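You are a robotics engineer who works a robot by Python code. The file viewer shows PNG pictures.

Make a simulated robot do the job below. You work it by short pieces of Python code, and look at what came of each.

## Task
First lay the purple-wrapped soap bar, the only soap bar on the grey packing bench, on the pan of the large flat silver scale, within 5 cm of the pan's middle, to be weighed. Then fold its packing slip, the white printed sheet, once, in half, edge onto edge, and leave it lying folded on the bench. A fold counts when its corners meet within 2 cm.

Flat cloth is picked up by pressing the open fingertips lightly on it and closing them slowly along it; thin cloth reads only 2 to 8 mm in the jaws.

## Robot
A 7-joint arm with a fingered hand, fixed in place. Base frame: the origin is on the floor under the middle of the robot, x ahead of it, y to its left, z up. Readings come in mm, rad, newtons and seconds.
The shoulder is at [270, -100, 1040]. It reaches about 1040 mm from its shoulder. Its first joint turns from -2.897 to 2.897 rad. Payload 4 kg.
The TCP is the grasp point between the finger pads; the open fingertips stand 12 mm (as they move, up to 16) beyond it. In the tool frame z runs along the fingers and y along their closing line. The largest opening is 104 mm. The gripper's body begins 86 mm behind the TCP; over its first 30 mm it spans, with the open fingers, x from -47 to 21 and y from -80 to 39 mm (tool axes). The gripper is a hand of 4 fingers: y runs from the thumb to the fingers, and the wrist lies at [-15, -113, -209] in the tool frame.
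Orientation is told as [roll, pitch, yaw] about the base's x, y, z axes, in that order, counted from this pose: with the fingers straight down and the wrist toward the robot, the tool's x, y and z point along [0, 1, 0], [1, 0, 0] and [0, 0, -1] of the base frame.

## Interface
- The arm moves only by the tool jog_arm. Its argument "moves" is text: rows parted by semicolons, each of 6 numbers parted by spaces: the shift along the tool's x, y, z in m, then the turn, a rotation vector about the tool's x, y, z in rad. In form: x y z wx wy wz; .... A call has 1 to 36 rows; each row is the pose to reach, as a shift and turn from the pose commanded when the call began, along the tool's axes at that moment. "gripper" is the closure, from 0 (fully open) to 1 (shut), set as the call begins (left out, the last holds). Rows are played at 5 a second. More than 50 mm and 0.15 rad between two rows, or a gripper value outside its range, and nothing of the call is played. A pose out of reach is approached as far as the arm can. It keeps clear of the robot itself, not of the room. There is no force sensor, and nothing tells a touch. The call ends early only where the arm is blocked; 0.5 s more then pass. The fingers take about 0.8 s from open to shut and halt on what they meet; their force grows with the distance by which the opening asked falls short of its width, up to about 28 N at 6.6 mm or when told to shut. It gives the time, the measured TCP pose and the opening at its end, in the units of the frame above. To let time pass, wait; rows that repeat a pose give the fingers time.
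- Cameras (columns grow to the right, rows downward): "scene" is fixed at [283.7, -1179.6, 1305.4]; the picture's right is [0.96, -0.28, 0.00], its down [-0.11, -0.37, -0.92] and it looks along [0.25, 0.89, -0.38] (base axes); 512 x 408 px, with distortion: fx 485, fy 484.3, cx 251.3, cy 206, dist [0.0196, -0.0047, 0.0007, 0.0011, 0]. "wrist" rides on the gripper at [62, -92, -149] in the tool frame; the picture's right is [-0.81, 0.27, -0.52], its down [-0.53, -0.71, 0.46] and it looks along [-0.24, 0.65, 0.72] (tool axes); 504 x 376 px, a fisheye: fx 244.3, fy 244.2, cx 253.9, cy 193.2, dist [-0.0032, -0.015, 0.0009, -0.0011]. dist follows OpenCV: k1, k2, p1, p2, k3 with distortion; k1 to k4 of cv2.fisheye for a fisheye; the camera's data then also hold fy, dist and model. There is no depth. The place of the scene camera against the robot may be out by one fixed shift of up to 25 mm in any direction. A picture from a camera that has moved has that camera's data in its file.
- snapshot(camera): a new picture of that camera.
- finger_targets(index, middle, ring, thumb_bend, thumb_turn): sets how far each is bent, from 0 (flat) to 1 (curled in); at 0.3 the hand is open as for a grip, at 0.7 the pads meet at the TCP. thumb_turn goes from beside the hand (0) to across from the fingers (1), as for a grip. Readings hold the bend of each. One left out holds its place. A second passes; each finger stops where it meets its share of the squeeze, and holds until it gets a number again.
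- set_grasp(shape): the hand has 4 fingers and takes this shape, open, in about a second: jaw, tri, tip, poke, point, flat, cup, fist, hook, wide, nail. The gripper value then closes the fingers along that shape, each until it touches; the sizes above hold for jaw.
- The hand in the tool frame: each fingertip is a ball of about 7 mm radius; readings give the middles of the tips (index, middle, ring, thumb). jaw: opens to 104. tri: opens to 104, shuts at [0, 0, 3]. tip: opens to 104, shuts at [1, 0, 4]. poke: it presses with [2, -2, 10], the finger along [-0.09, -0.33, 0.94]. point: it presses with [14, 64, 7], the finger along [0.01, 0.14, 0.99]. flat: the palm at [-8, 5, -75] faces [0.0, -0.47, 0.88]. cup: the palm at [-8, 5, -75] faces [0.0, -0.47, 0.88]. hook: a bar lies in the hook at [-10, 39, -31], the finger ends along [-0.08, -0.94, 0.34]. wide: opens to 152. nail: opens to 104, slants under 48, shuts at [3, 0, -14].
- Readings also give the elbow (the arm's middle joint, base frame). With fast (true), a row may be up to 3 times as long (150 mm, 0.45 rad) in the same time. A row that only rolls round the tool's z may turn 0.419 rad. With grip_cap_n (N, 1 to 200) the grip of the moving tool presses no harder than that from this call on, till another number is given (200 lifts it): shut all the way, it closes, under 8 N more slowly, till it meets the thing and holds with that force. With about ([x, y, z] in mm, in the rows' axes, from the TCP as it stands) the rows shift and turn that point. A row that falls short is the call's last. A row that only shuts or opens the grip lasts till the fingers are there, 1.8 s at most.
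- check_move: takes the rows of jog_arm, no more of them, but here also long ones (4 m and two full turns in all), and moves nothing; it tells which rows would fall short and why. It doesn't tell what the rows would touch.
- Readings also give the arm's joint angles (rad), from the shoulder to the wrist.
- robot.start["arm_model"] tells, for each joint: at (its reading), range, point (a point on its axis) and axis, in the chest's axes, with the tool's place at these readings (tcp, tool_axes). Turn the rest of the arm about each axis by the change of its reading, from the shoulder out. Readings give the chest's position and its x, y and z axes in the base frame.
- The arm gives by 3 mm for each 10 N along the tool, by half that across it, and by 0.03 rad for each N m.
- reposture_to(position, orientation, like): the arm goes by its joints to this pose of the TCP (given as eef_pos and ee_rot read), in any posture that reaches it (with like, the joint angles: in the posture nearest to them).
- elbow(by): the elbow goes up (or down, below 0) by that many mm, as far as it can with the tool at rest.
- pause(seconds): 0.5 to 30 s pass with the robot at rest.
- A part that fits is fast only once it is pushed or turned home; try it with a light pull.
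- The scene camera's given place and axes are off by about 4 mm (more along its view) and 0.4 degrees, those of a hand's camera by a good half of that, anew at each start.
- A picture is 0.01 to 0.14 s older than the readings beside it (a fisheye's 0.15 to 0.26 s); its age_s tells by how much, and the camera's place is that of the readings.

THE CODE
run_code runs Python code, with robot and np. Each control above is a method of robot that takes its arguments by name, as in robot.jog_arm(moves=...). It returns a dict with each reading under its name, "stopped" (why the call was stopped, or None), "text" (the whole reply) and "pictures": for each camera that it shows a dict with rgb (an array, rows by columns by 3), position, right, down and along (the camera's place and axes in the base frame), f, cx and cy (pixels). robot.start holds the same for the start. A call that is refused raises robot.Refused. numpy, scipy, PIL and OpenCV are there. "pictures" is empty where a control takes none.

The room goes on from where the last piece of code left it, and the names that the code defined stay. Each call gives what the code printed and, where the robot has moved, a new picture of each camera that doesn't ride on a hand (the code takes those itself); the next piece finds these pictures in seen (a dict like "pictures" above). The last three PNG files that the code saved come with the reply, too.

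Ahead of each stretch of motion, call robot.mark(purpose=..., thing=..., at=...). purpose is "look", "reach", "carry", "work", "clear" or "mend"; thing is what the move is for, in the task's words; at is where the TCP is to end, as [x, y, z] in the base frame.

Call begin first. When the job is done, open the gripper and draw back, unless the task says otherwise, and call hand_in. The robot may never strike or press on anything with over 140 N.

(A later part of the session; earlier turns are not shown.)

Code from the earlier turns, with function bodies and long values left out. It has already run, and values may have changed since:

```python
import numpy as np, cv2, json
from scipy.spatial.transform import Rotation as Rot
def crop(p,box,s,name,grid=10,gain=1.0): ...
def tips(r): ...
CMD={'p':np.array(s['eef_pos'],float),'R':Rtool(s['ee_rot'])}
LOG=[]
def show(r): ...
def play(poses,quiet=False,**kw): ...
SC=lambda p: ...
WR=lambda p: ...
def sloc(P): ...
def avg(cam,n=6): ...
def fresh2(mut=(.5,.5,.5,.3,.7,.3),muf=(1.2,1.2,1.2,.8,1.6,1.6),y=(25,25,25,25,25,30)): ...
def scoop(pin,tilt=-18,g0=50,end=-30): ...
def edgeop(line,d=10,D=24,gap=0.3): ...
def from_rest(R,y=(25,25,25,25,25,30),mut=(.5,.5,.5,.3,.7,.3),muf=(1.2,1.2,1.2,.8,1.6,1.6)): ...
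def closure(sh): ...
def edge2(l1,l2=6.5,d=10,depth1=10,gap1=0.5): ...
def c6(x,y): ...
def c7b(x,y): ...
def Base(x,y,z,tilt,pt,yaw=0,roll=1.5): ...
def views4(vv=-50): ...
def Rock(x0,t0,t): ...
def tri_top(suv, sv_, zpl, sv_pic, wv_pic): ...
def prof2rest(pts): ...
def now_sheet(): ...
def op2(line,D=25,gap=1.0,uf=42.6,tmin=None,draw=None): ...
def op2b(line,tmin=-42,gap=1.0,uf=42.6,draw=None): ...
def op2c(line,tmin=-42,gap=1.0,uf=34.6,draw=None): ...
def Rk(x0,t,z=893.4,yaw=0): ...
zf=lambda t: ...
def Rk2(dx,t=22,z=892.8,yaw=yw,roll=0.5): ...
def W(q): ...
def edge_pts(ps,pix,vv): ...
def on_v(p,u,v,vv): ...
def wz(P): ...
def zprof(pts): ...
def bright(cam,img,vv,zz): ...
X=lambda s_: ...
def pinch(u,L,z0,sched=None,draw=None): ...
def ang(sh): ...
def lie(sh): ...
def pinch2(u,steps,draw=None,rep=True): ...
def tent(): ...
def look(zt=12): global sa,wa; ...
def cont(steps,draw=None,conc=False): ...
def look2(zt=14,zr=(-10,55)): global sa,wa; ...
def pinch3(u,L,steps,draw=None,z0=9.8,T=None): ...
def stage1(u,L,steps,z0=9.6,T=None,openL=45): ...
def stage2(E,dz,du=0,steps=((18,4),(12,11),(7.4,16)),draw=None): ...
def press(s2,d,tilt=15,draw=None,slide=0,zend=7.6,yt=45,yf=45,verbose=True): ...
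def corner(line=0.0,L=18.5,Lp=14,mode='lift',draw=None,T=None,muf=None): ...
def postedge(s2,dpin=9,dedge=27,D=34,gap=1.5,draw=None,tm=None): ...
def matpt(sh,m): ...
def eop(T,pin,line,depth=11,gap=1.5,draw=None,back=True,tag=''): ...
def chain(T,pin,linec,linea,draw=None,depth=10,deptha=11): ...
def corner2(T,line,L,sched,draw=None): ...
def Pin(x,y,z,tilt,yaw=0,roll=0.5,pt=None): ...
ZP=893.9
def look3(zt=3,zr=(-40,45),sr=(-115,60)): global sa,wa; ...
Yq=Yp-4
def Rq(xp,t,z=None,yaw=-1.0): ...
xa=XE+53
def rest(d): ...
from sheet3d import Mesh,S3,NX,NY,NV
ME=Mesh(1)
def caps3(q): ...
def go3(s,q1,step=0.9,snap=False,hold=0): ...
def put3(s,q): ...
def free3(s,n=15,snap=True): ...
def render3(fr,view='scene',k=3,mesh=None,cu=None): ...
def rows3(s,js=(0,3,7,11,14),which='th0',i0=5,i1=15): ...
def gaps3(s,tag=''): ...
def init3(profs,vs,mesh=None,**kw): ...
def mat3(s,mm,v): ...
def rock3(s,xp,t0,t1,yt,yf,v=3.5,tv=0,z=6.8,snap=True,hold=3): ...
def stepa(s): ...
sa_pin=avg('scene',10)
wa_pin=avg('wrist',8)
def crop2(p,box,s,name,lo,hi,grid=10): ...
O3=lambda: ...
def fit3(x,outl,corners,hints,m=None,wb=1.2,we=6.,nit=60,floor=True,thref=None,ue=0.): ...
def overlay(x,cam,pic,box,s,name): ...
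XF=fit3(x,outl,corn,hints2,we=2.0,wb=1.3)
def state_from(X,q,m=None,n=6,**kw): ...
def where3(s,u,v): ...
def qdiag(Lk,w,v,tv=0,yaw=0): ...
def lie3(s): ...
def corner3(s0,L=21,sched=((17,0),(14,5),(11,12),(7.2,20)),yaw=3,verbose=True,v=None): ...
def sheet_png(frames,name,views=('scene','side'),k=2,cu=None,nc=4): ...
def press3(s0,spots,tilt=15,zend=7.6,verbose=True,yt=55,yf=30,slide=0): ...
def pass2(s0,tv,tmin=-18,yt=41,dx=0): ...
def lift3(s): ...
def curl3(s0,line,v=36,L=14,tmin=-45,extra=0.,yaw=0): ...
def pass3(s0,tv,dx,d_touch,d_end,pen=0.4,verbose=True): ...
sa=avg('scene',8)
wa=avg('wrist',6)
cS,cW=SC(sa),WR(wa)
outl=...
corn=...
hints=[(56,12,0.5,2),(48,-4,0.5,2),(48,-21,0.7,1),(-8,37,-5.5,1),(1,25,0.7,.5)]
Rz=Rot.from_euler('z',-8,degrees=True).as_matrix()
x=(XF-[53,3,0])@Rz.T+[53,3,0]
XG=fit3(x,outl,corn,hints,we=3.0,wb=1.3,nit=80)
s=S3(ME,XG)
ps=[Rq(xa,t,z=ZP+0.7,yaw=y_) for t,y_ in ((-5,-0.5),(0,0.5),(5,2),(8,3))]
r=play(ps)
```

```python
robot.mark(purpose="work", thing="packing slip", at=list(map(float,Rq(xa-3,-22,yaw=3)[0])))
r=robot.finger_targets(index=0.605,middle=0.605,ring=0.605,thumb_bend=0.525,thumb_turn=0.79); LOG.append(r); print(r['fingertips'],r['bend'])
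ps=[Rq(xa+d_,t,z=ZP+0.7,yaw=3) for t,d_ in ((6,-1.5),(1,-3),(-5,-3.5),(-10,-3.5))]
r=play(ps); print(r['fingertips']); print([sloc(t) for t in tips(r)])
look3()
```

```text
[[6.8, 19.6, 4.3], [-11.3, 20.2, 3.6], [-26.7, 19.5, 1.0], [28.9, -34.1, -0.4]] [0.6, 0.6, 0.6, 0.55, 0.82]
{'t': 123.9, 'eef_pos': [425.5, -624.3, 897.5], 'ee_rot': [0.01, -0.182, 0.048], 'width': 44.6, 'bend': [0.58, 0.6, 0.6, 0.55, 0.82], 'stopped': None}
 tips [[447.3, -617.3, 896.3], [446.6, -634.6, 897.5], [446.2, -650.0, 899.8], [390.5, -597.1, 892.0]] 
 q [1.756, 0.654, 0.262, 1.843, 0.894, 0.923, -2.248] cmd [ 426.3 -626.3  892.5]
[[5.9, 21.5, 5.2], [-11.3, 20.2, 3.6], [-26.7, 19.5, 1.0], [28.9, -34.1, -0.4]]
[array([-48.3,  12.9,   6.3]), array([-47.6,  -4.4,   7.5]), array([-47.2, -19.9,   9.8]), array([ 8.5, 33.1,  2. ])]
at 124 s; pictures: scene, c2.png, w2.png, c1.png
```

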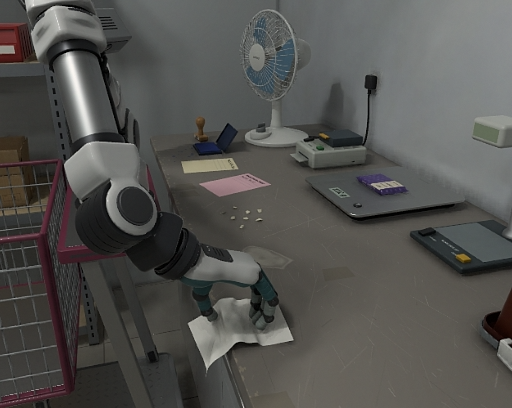

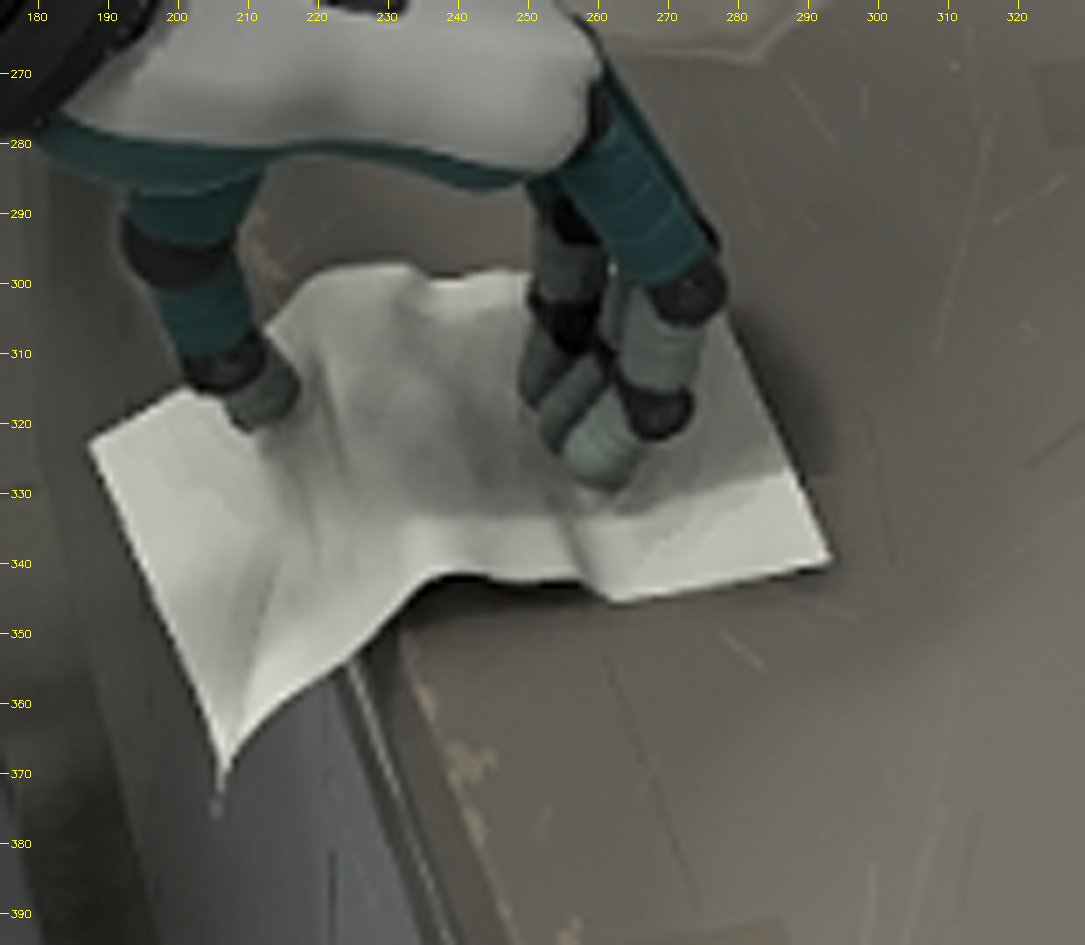

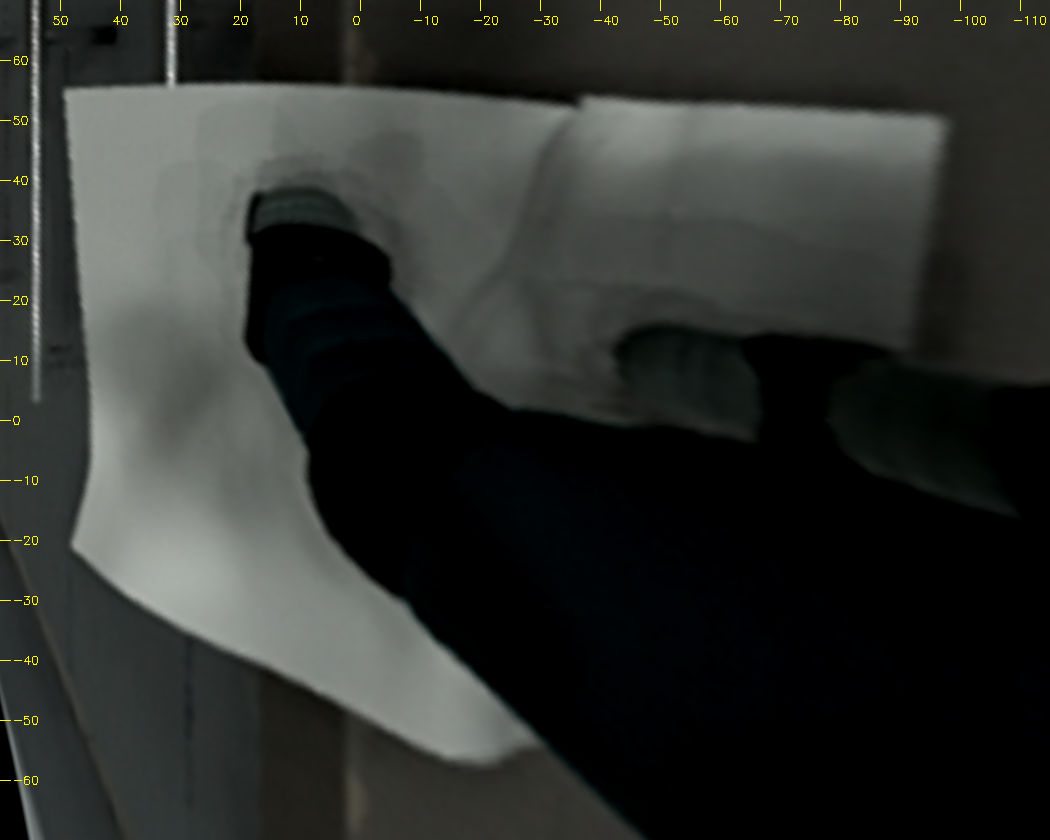

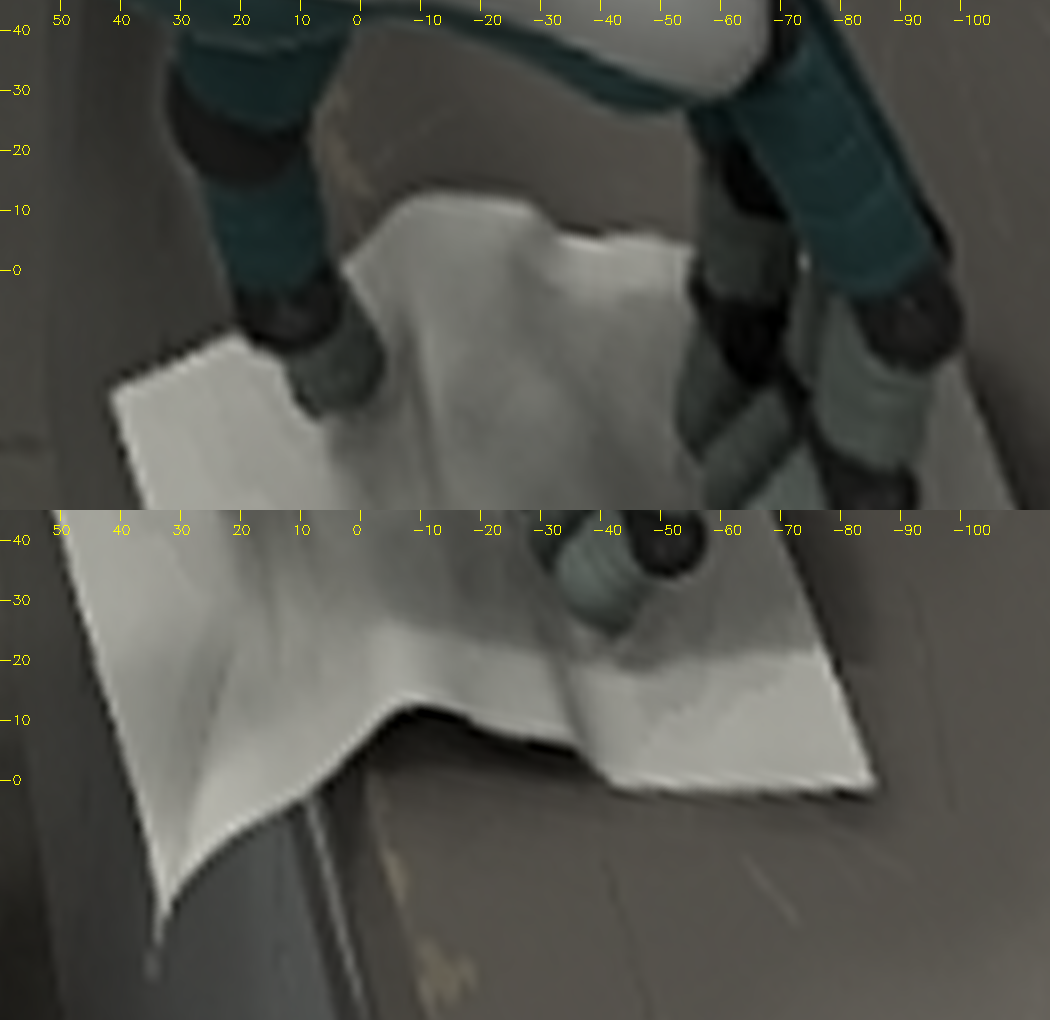

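```python
def Rq2(xp,t,z,yaw,roll): return Pin(xp+7*np.radians(t-22),Yq,z,t,yaw,roll)
ps=[Rq2(xa+d_,t,z_,3,ro) for t,d_,z_,ro in ((-11,-3.5,ZP-0.2,2.5),(-15,-3.5,ZP-0.3,3),(-20,-3.3,ZP-0.3,3),(-24,-3,ZP-0.3,3),(-26,-3,ZP-0.3,3))]
robot.mark(purpose="work", thing="packing slip", at=list(map(float,ps[-1][0])))
r=play(ps); print(r['fingertips']); print([sloc(t) for t in tips(r)])
look3(zr=(-55,30))
```

```text
{'t': 125.4, 'eef_pos': [423.6, -625.0, 891.8], 'ee_rot': [0.062, -0.455, 0.027], 'width': 43.7, 'bend': [0.58, 0.6, 0.6, 0.55, 0.82], 'stopped': None}
 tips [[442.9, -618.0, 894.8], [443.9, -635.5, 896.8], [443.0, -651.1, 898.0], [391.2, -597.0, 878.8]] 
 q [1.892, 0.78, 0.34, 1.81, 1.011, 1.089, -2.381] cmd [ 425.4 -626.   886.2]
[[6.1, 18.8, 6.2], [-11.3, 20.2, 3.6], [-26.7, 19.5, 1.0], [28.9, -34.1, -0.4]]
[array([-43.9,  12.2,   4.8]), array([-44.9,  -5.4,   6.8]), array([-44. , -20.9,   8. ]), array([  7.8,  33.1, -11.2])]
at 125 s; pictures: scene, c2.png, w2.png, c1.png
```

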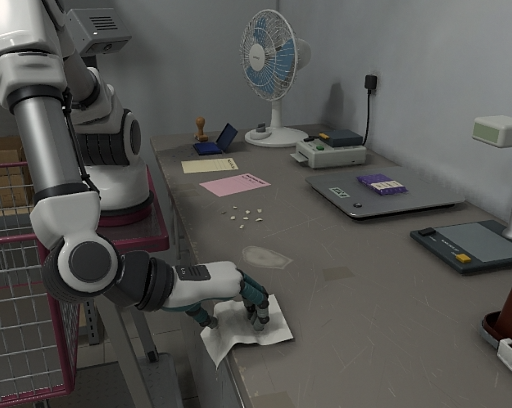

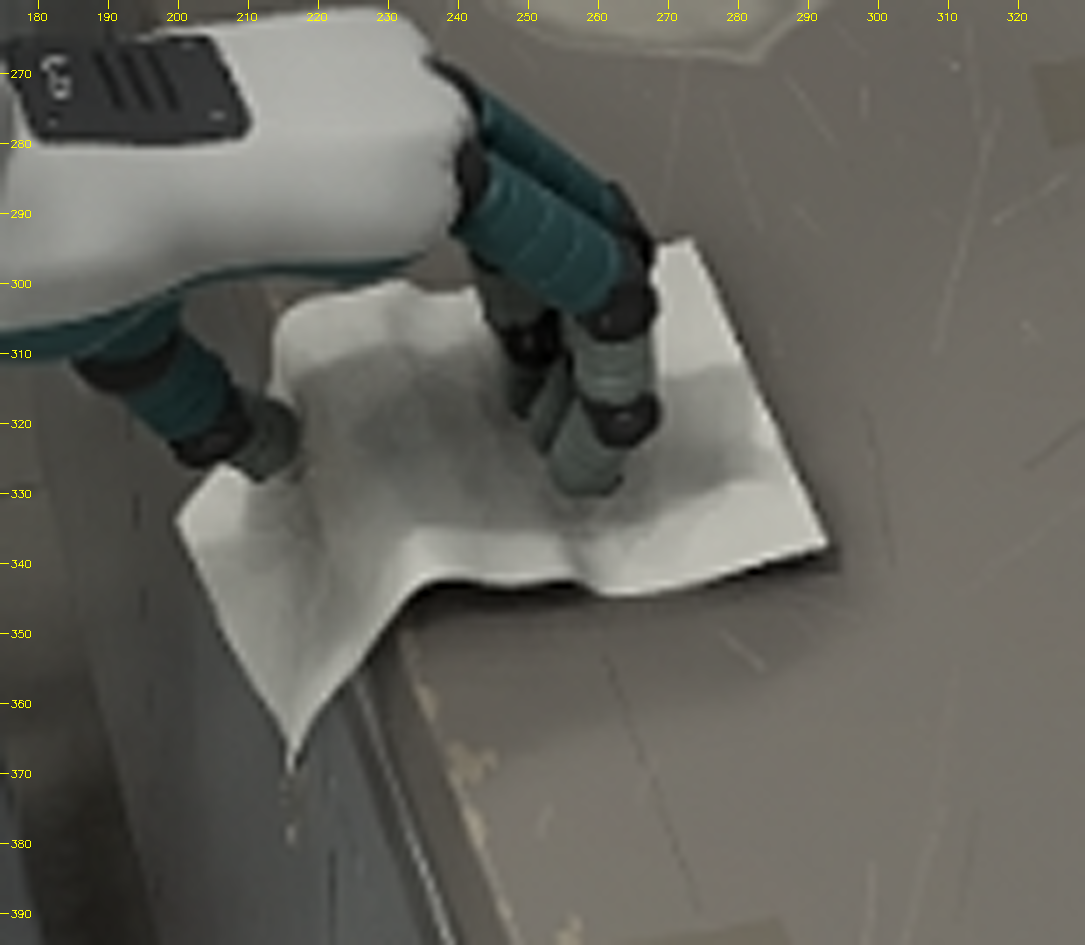

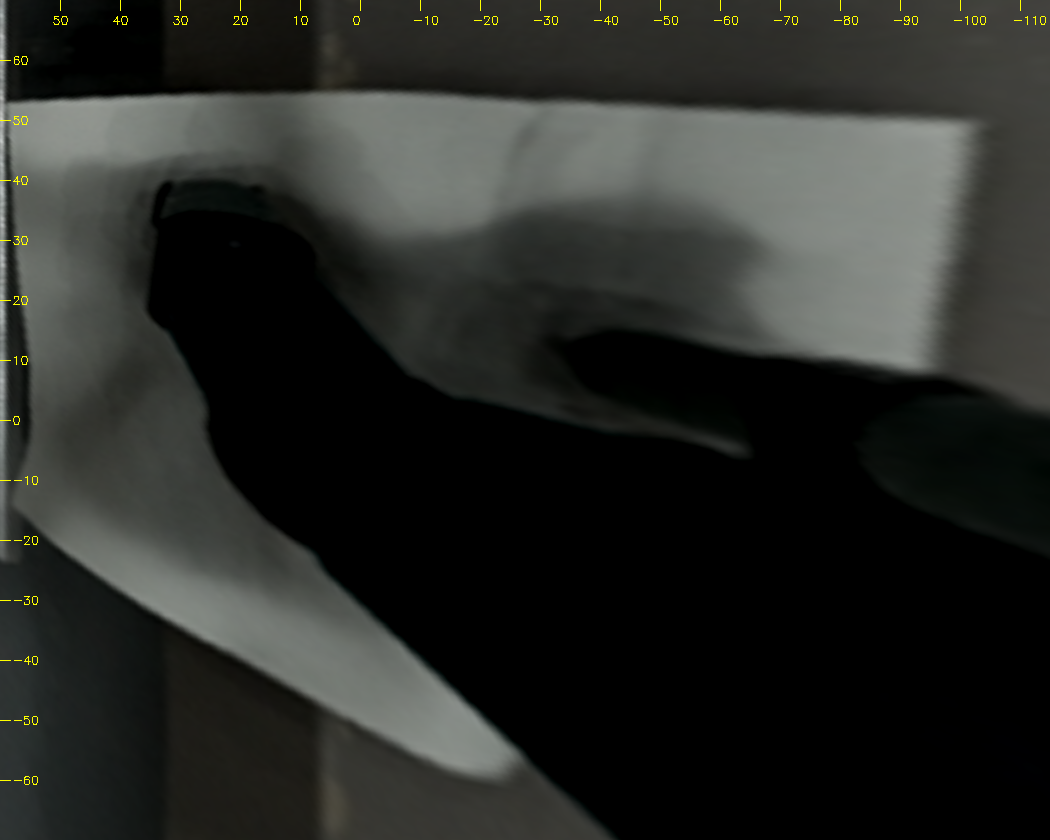

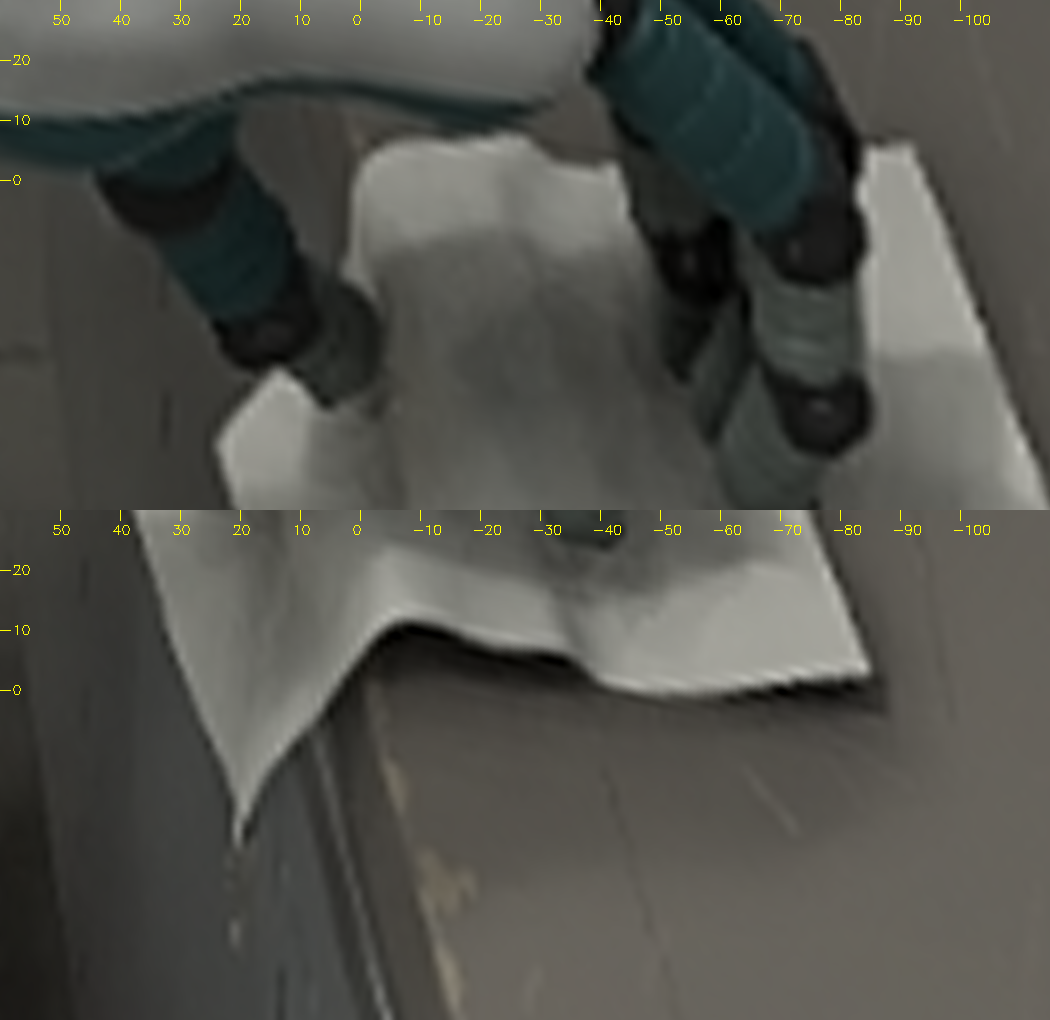

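```python
sa_ld,wa_ld=sa,wa
crop(sa,(0,130,260,408),4,'c1.png',grid=20,gain=1.4)
crop(wa,(0,0,504,376),2,'w2.png',grid=40,gain=1.6)
print(wa['position'],wa['along'],LOG[-1]['elbow'])
```

```text
[ 271.8 -576.8  988.8] [ 0.9089 -0.1737 -0.379 ] [178.5, -412.3, 1314.5]
at 125 s; pictures: c1.png, w2.png
```

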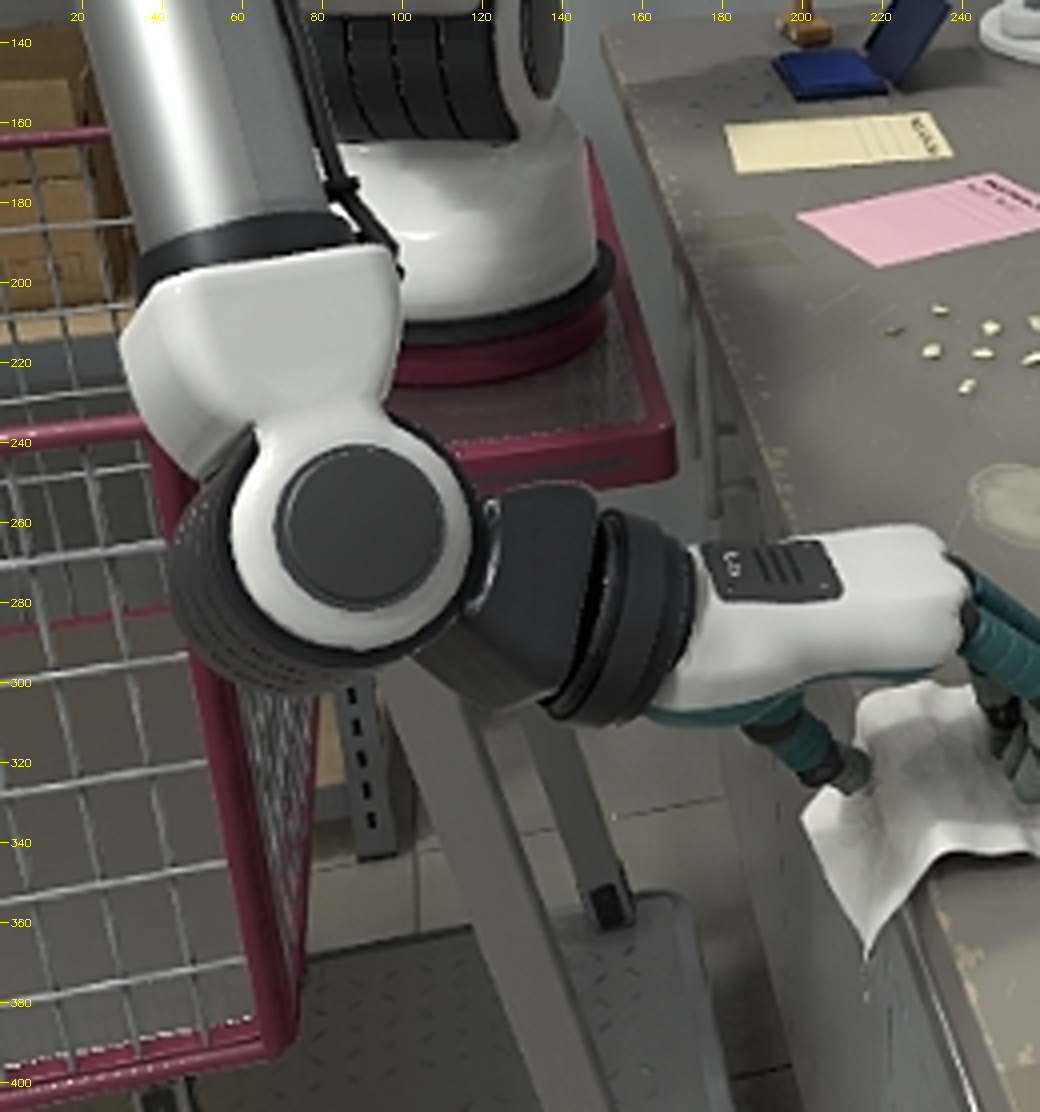

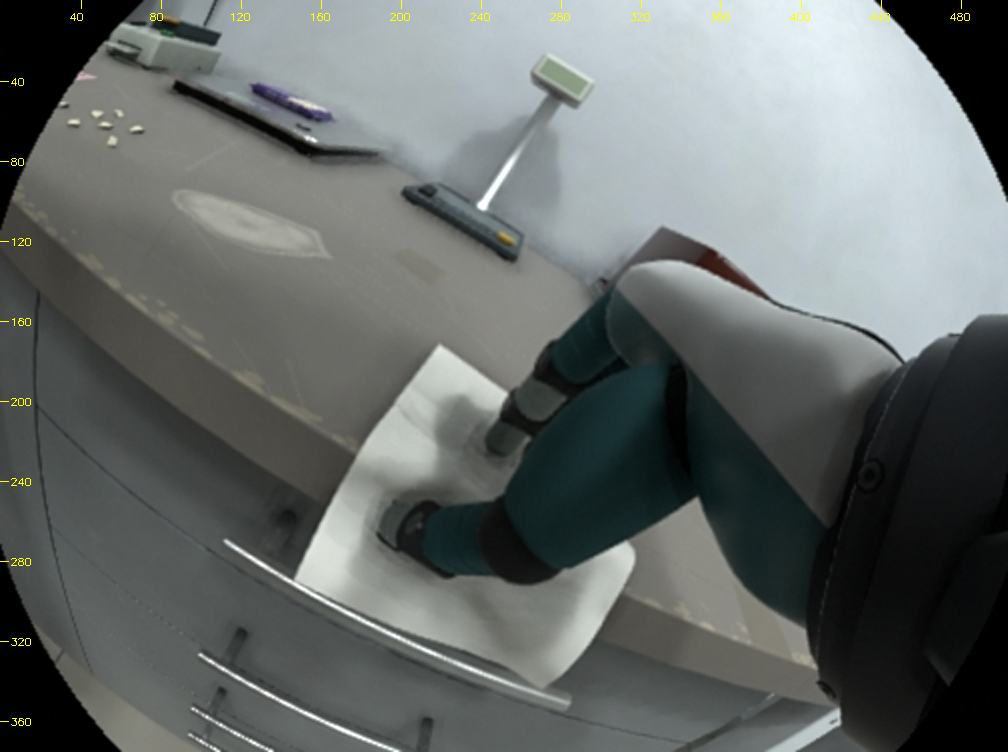

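```python
crop(wa_pin,(0,0,504,376),2,'w2.png',grid=40,gain=1.5)
crop(sa_pin,(0,130,260,408),4,'c1.png',grid=20,gain=1.4)
print(wa_pin['position'],wa_pin['along'])
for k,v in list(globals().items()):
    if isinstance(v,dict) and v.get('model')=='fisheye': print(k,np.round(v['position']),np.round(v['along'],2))
```

```text
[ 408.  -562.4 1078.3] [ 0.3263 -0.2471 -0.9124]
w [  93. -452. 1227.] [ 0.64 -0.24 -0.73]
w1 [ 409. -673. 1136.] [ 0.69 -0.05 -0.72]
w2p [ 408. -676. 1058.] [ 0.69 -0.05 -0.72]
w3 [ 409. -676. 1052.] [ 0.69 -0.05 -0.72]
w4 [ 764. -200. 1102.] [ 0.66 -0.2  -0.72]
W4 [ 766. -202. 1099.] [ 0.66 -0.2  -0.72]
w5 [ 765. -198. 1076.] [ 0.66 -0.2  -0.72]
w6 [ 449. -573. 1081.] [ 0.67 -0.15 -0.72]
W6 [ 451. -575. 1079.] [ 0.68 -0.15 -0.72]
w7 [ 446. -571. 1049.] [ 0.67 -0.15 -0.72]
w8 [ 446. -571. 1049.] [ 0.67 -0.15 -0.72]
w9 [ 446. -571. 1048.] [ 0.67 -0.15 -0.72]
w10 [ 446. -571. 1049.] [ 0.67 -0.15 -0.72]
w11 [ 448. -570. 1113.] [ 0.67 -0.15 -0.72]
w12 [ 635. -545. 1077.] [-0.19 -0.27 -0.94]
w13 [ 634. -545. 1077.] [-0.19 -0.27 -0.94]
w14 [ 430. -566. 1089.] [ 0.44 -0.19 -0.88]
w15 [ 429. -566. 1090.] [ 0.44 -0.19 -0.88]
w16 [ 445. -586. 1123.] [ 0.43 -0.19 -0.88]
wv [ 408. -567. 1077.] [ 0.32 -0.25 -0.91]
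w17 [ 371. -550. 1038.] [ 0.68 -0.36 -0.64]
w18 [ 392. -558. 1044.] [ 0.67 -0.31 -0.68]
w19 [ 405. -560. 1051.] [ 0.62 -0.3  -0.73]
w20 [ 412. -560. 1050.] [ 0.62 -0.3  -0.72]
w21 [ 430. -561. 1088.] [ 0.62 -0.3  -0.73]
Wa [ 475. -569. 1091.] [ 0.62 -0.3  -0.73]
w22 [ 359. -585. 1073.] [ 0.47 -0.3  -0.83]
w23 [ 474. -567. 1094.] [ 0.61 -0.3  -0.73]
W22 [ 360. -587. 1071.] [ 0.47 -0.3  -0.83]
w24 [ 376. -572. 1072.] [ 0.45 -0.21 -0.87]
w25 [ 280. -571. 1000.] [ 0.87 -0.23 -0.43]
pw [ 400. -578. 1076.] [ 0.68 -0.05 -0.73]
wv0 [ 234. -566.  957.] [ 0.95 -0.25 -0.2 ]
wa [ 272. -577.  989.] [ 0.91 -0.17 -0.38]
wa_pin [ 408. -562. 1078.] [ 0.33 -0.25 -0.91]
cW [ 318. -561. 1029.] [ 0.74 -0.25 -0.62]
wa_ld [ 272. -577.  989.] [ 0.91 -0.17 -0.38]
at 125 s; pictures: w2.png, c1.png
```

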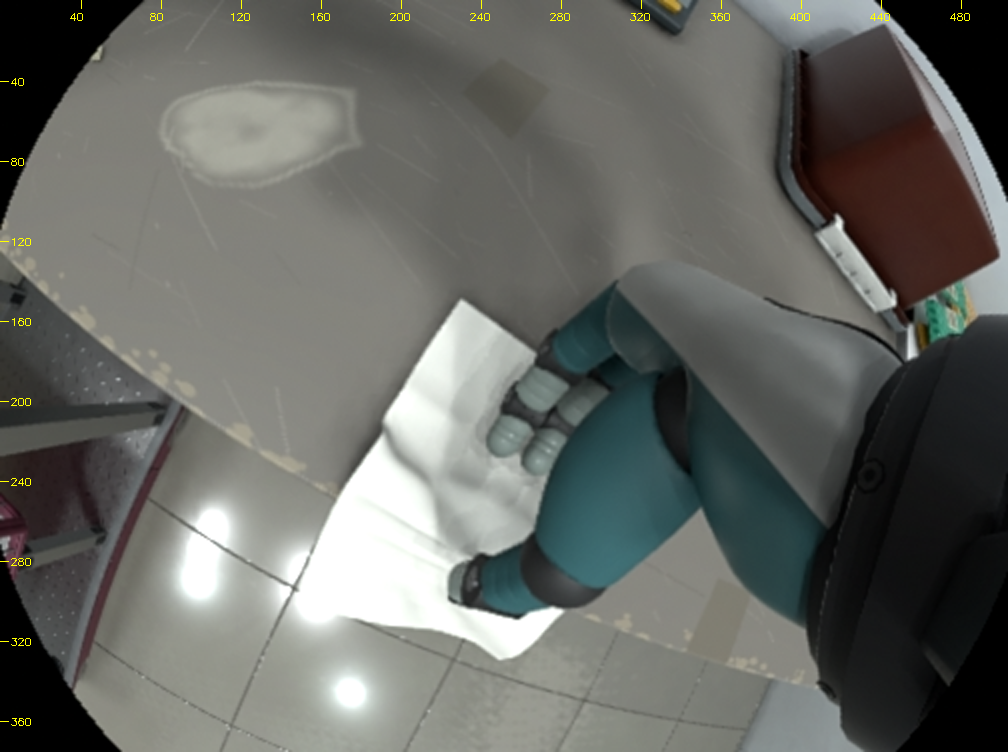

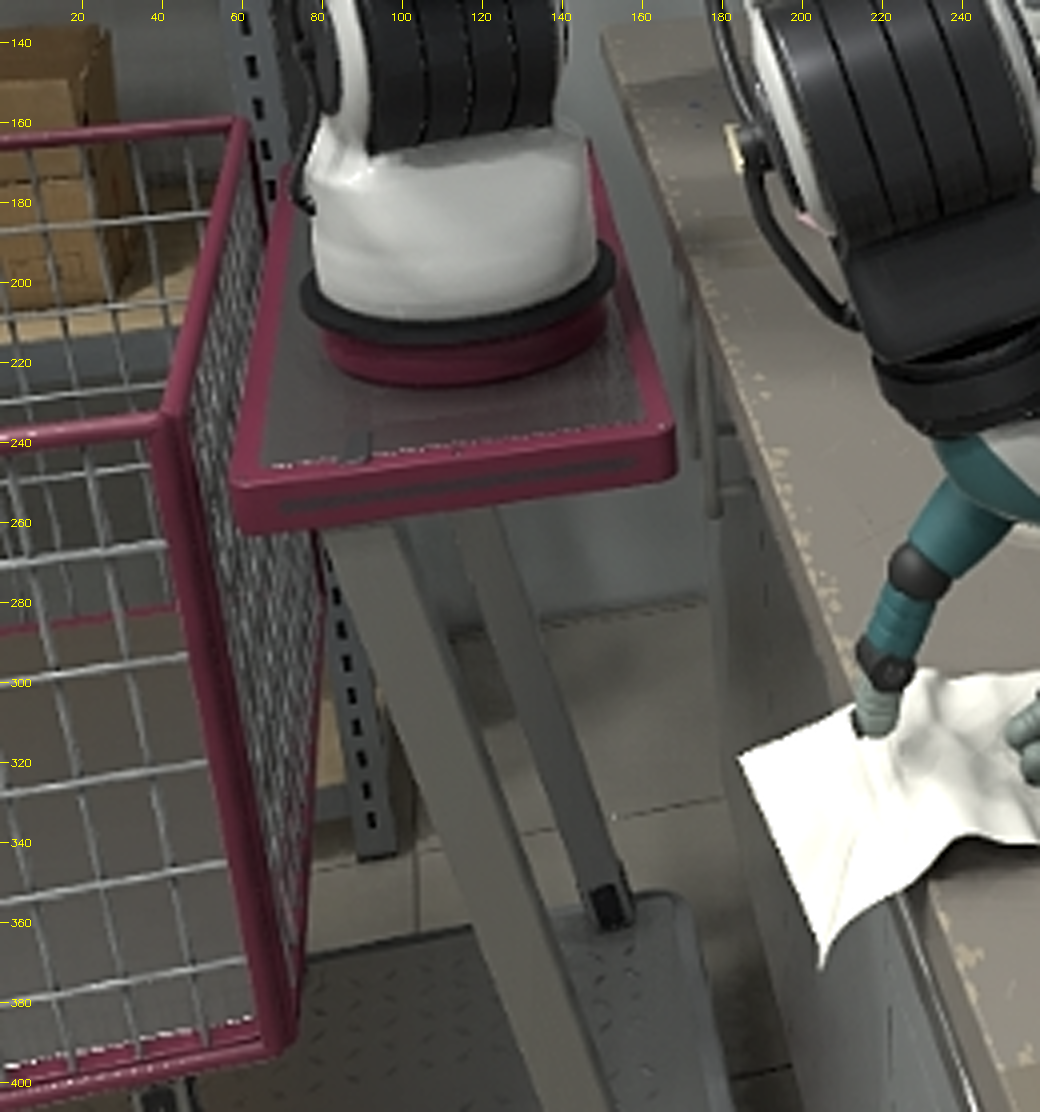

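```python
ps=[Rq2(xa+d_,t,z_,3,ro) for t,d_,z_,ro in ((-23,-3.8,ZP-0.2,3),(-17,-4,ZP,2.5),(-10,-4,ZP,2),(-3,-4,ZP,1.5),(5,-4,ZP,1),(12,-4,ZP,1),(19,-4,ZP,0.5),(23,-4,ZP,0.5))]
robot.mark(purpose="work", thing="packing slip", at=list(map(float,ps[-1][0])))
r=play(ps); print(r['fingertips']); print([sloc(t) for t in tips(r)])
look3(zr=(-55,30))
```

```text
{'t': 127.5, 'eef_pos': [431.5, -625.6, 906.4], 'ee_rot': [0.007, 0.394, 0.048], 'width': 35.5, 'bend': [0.64, 0.61, 0.6, 0.55, 0.82], 'stopped': None}
 tips [[438.8, -619.9, 896.9], [447.9, -635.9, 896.6], [450.3, -651.4, 897.8], [398.9, -598.2, 920.0]] 
 q [1.288, 0.562, -0.047, 1.78, 0.391, 0.794, -1.649] cmd [ 433.3 -626.2  902.5]
[[5.3, 10.6, 5.9], [-11.1, 18.4, 2.9], [-26.7, 19.5, 1.0], [28.9, -34.1, -0.4]]
[array([-39.8,  10.3,   6.9]), array([-48.9,  -5.8,   6.6]), array([-51.3, -21.3,   7.8]), array([ 0.1, 31.9, 30. ])]
at 127 s; pictures: scene, c2.png, w2.png, c1.png
```

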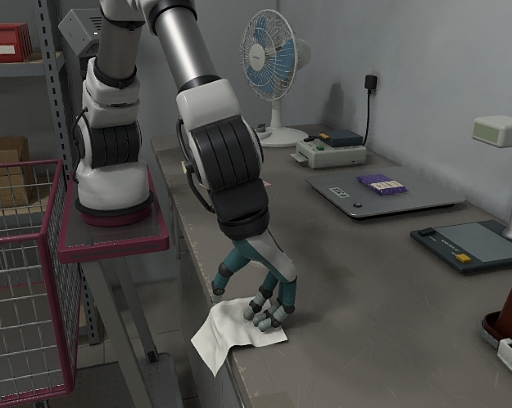

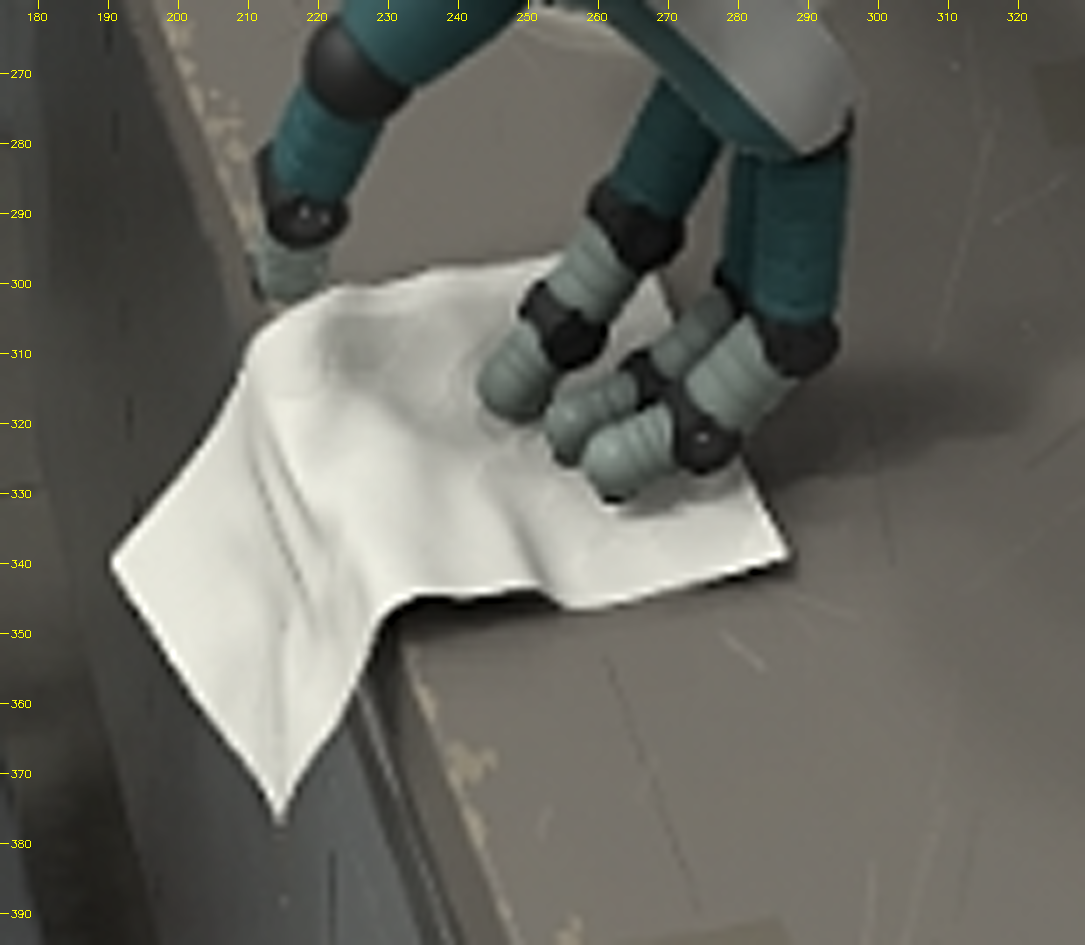

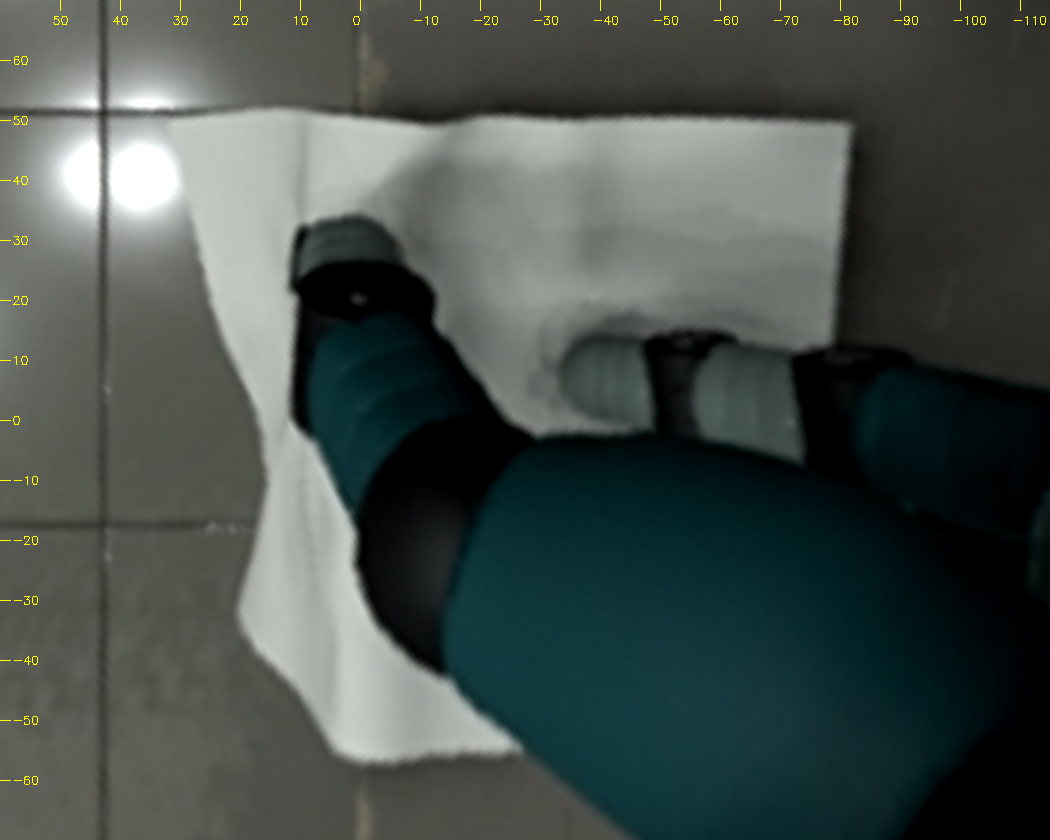

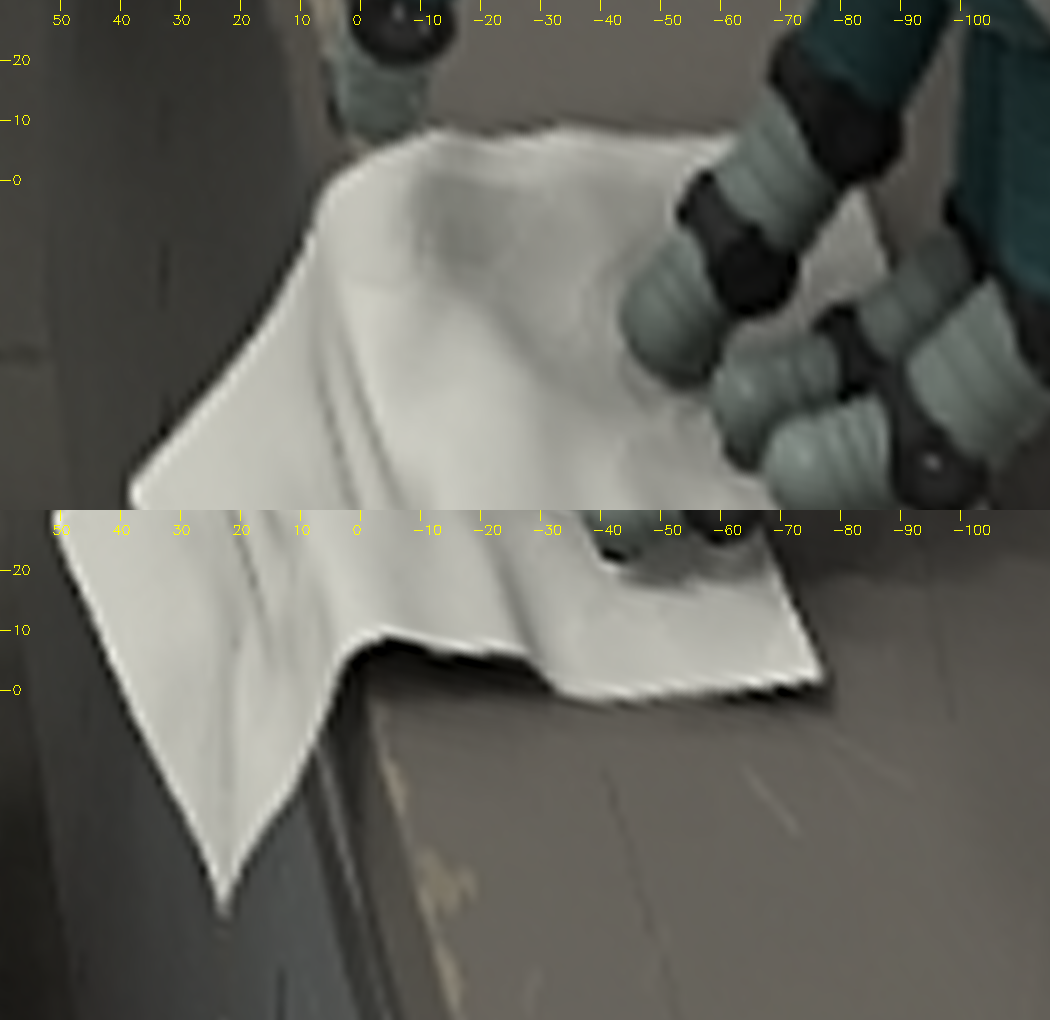

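```python
sa=avg('scene',8); wa=avg('wrist',6); sa_b,wa_b=sa,wa
crop2(sa,(183,288,295,383),10,'c1.png',70,250,grid=5)
crop2(wa,(140,150,320,340),6,'w2.png',60,210)
```

```text
at 127 s; pictures: c1.png, w2.png
```

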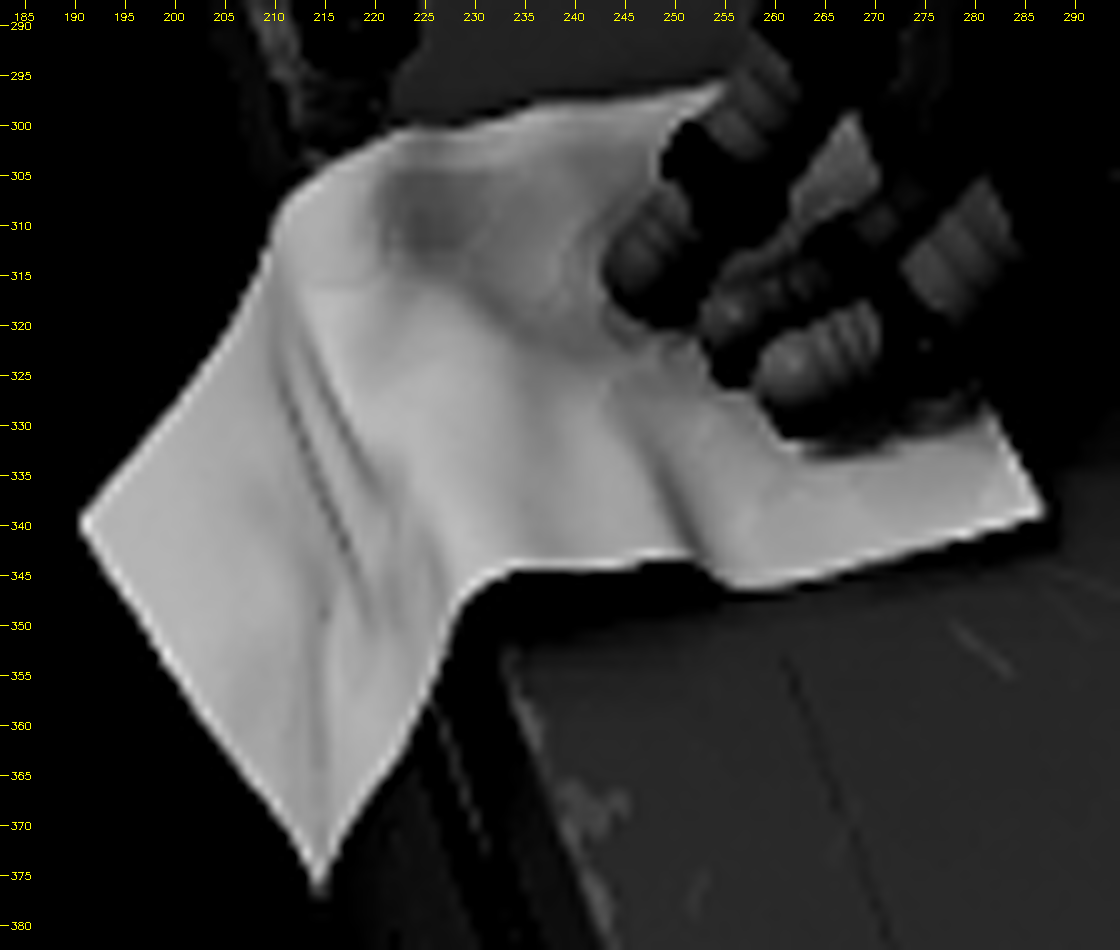

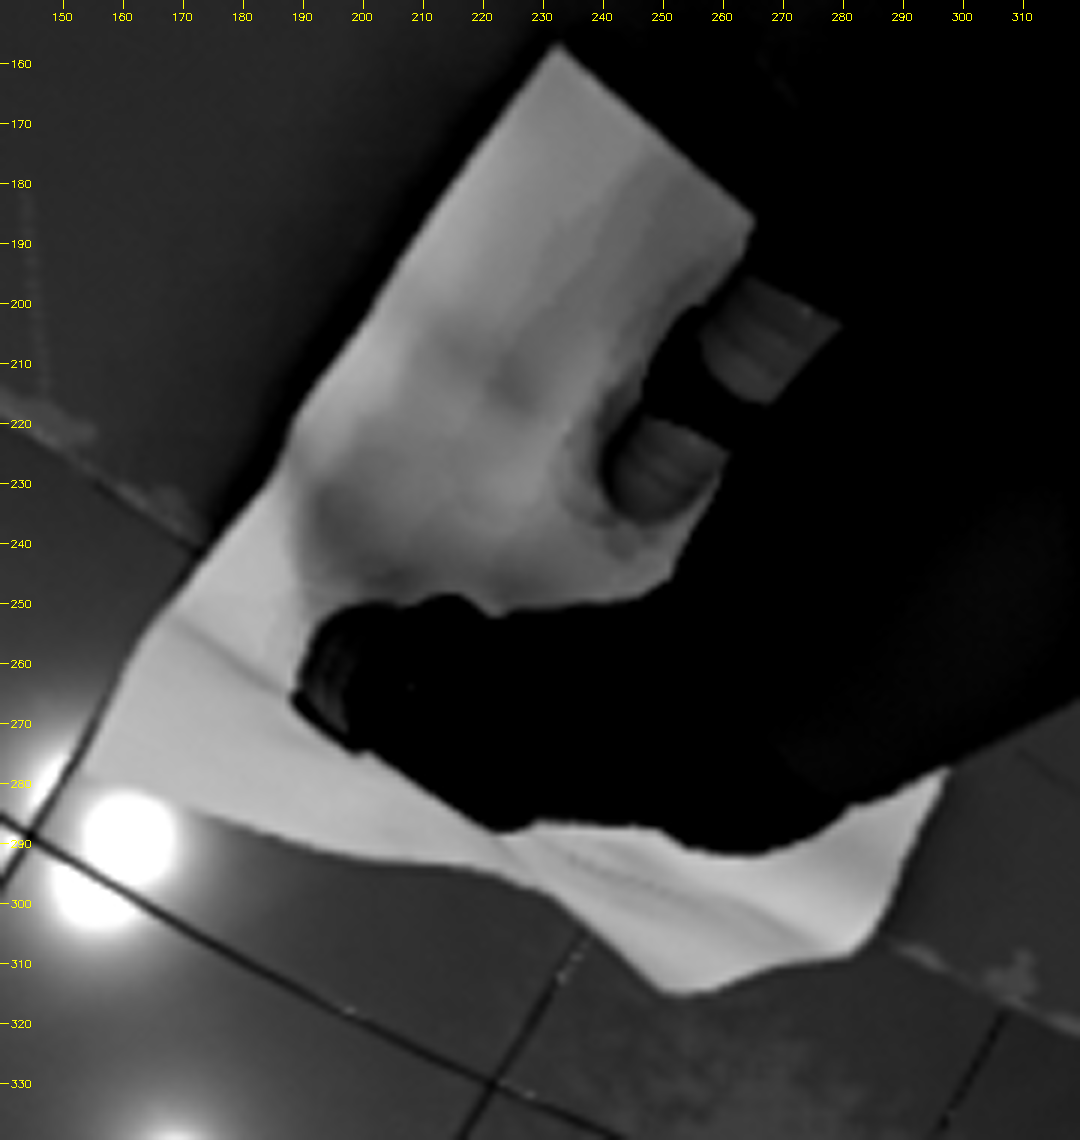

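```python
cS,cW=SC(sa),WR(wa)
outl=[(cS,'+y',[(195,333.5),(200,327.5),(205,320.8),(208.5,313.5),(211,307.3),(216,303.5),(222,300.3),(229,299.8),(237,297.6),(246,297),(255,295.4)],1),
(cS,'near',[(196,349.3),(202,358.8),(207,365.8),(212,372.5)],1),
(cS,'-y',[(218,370),(222.5,363.5),(226,356),(228.7,349),(233,344.8),(241,344.7),(251,343.3),(256,346.5),(266,345.2),(277,342.3)],1),
(cS,'far',[(282,328.5),(268,299)],1),
(cW,'+y',[(158,267),(163,255.5),(174,242),(185,229),(188.5,219),(201,202),(216,179)],.6),
(cW,'near',[(175,285),(195,291.5),(217,294),(231,298.8),(241,307)],.6),
(cW,'-y',[(258,314.7),(268,311),(281,308.7),(287,302),(292,289),(297,278)],.6),(cW,'far',[(250,172.5),(265.5,186)],.6)]
corn=[(cS,14*NX,(190.3,340),1),(cS,0,(214.5,377.5),.4),(cS,20,(287.3,339),1),(cW,14*NX,(152,279),.4),(cW,14*NX+20,(232.5,156.5),.6)]
hints=[(40,10,0.5,2),(49,-5,0.5,2),(51,-21,0.9,1),(0.5,15,0.7,.5),(20,5,4,.5)]
x=ME.X.copy().reshape(NY,NX,3); h=np.radians(np.interp(np.arange(20)*7.4+3.7,[0,55,70,85,148],[55,60,0,-8,0])); zc=np.r_[0,np.cumsum(7.4*np.exp(1j*h))]; zc+=79+2j-zc[-1]
x[...,0]=zc.real; x[...,2]=zc.imag; x[...,1]-=3
XH=fit3(x.reshape(-1,3),outl,corn,hints,we=3.0,wb=1.3,nit=80)
overlay(XH,cS,sa,(183,288,295,383),8,'c1.png'); overlay(XH,cW,wa,(140,150,320,340),4,'w2.png')
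s=S3(ME,XH); s.snap(); rows3(s,i0=2); sheet_png(s.frames,'m1.png',k=3,views=('top','side')); print(s.grid()[[0,7,14]][:,[0,5,8,10,15,20]].round(0))
```

```text
rms px 0.51 strain rms 0.003 max 0.012
   m      15   22   30   37   44   52   59   67   74   81   89   96  104  111
 v -52   -18  -14    0   10   -1    8  -11  -51  -28   10   -4  -25   27    9  sum(52..96) -99
 v -30   -13  -16   -9   -2   -1   -5  -16  -26  -14   -7   -5   -7    6   11  sum(52..96) -80
 v  +0     2   -7  -11   -7   -6  -13  -30   -8   -5   -4   -5   -3    1    7  sum(52..96) -67
 v +30     2   -2   -2   -1   -3  -10  -29  -19   -7   -2    2    1    0    2  sum(52..96) -63
 v +52     0    5    2    8    2    3  -24  -15  -13  -21    8    1   -7    1  sum(52..96) -60
[[[-19. -52. -45.]
  [-14. -54. -17.]
  [ -5. -53.   3.]
  [  6. -53.  11.]
  [ 41. -53.   1.]
  [ 77. -54.   4.]]

 [[-28.  -3. -51.]
  [-22.  -2. -15.]
  [ -9.  -1.   3.]
  [  5.  -1.   6.]
  [ 42.  -1.   1.]
  [ 79.  -2.   1.]]

 [[-40.  47. -48.]
  [-16.  50. -21.]
  [ -6.  51.  -1.]
  [  6.  51.   8.]
  [ 43.  51.   9.]
  [ 80.  50.   9.]]]
at 127 s; pictures: c1.png, w2.png, m1.png
```

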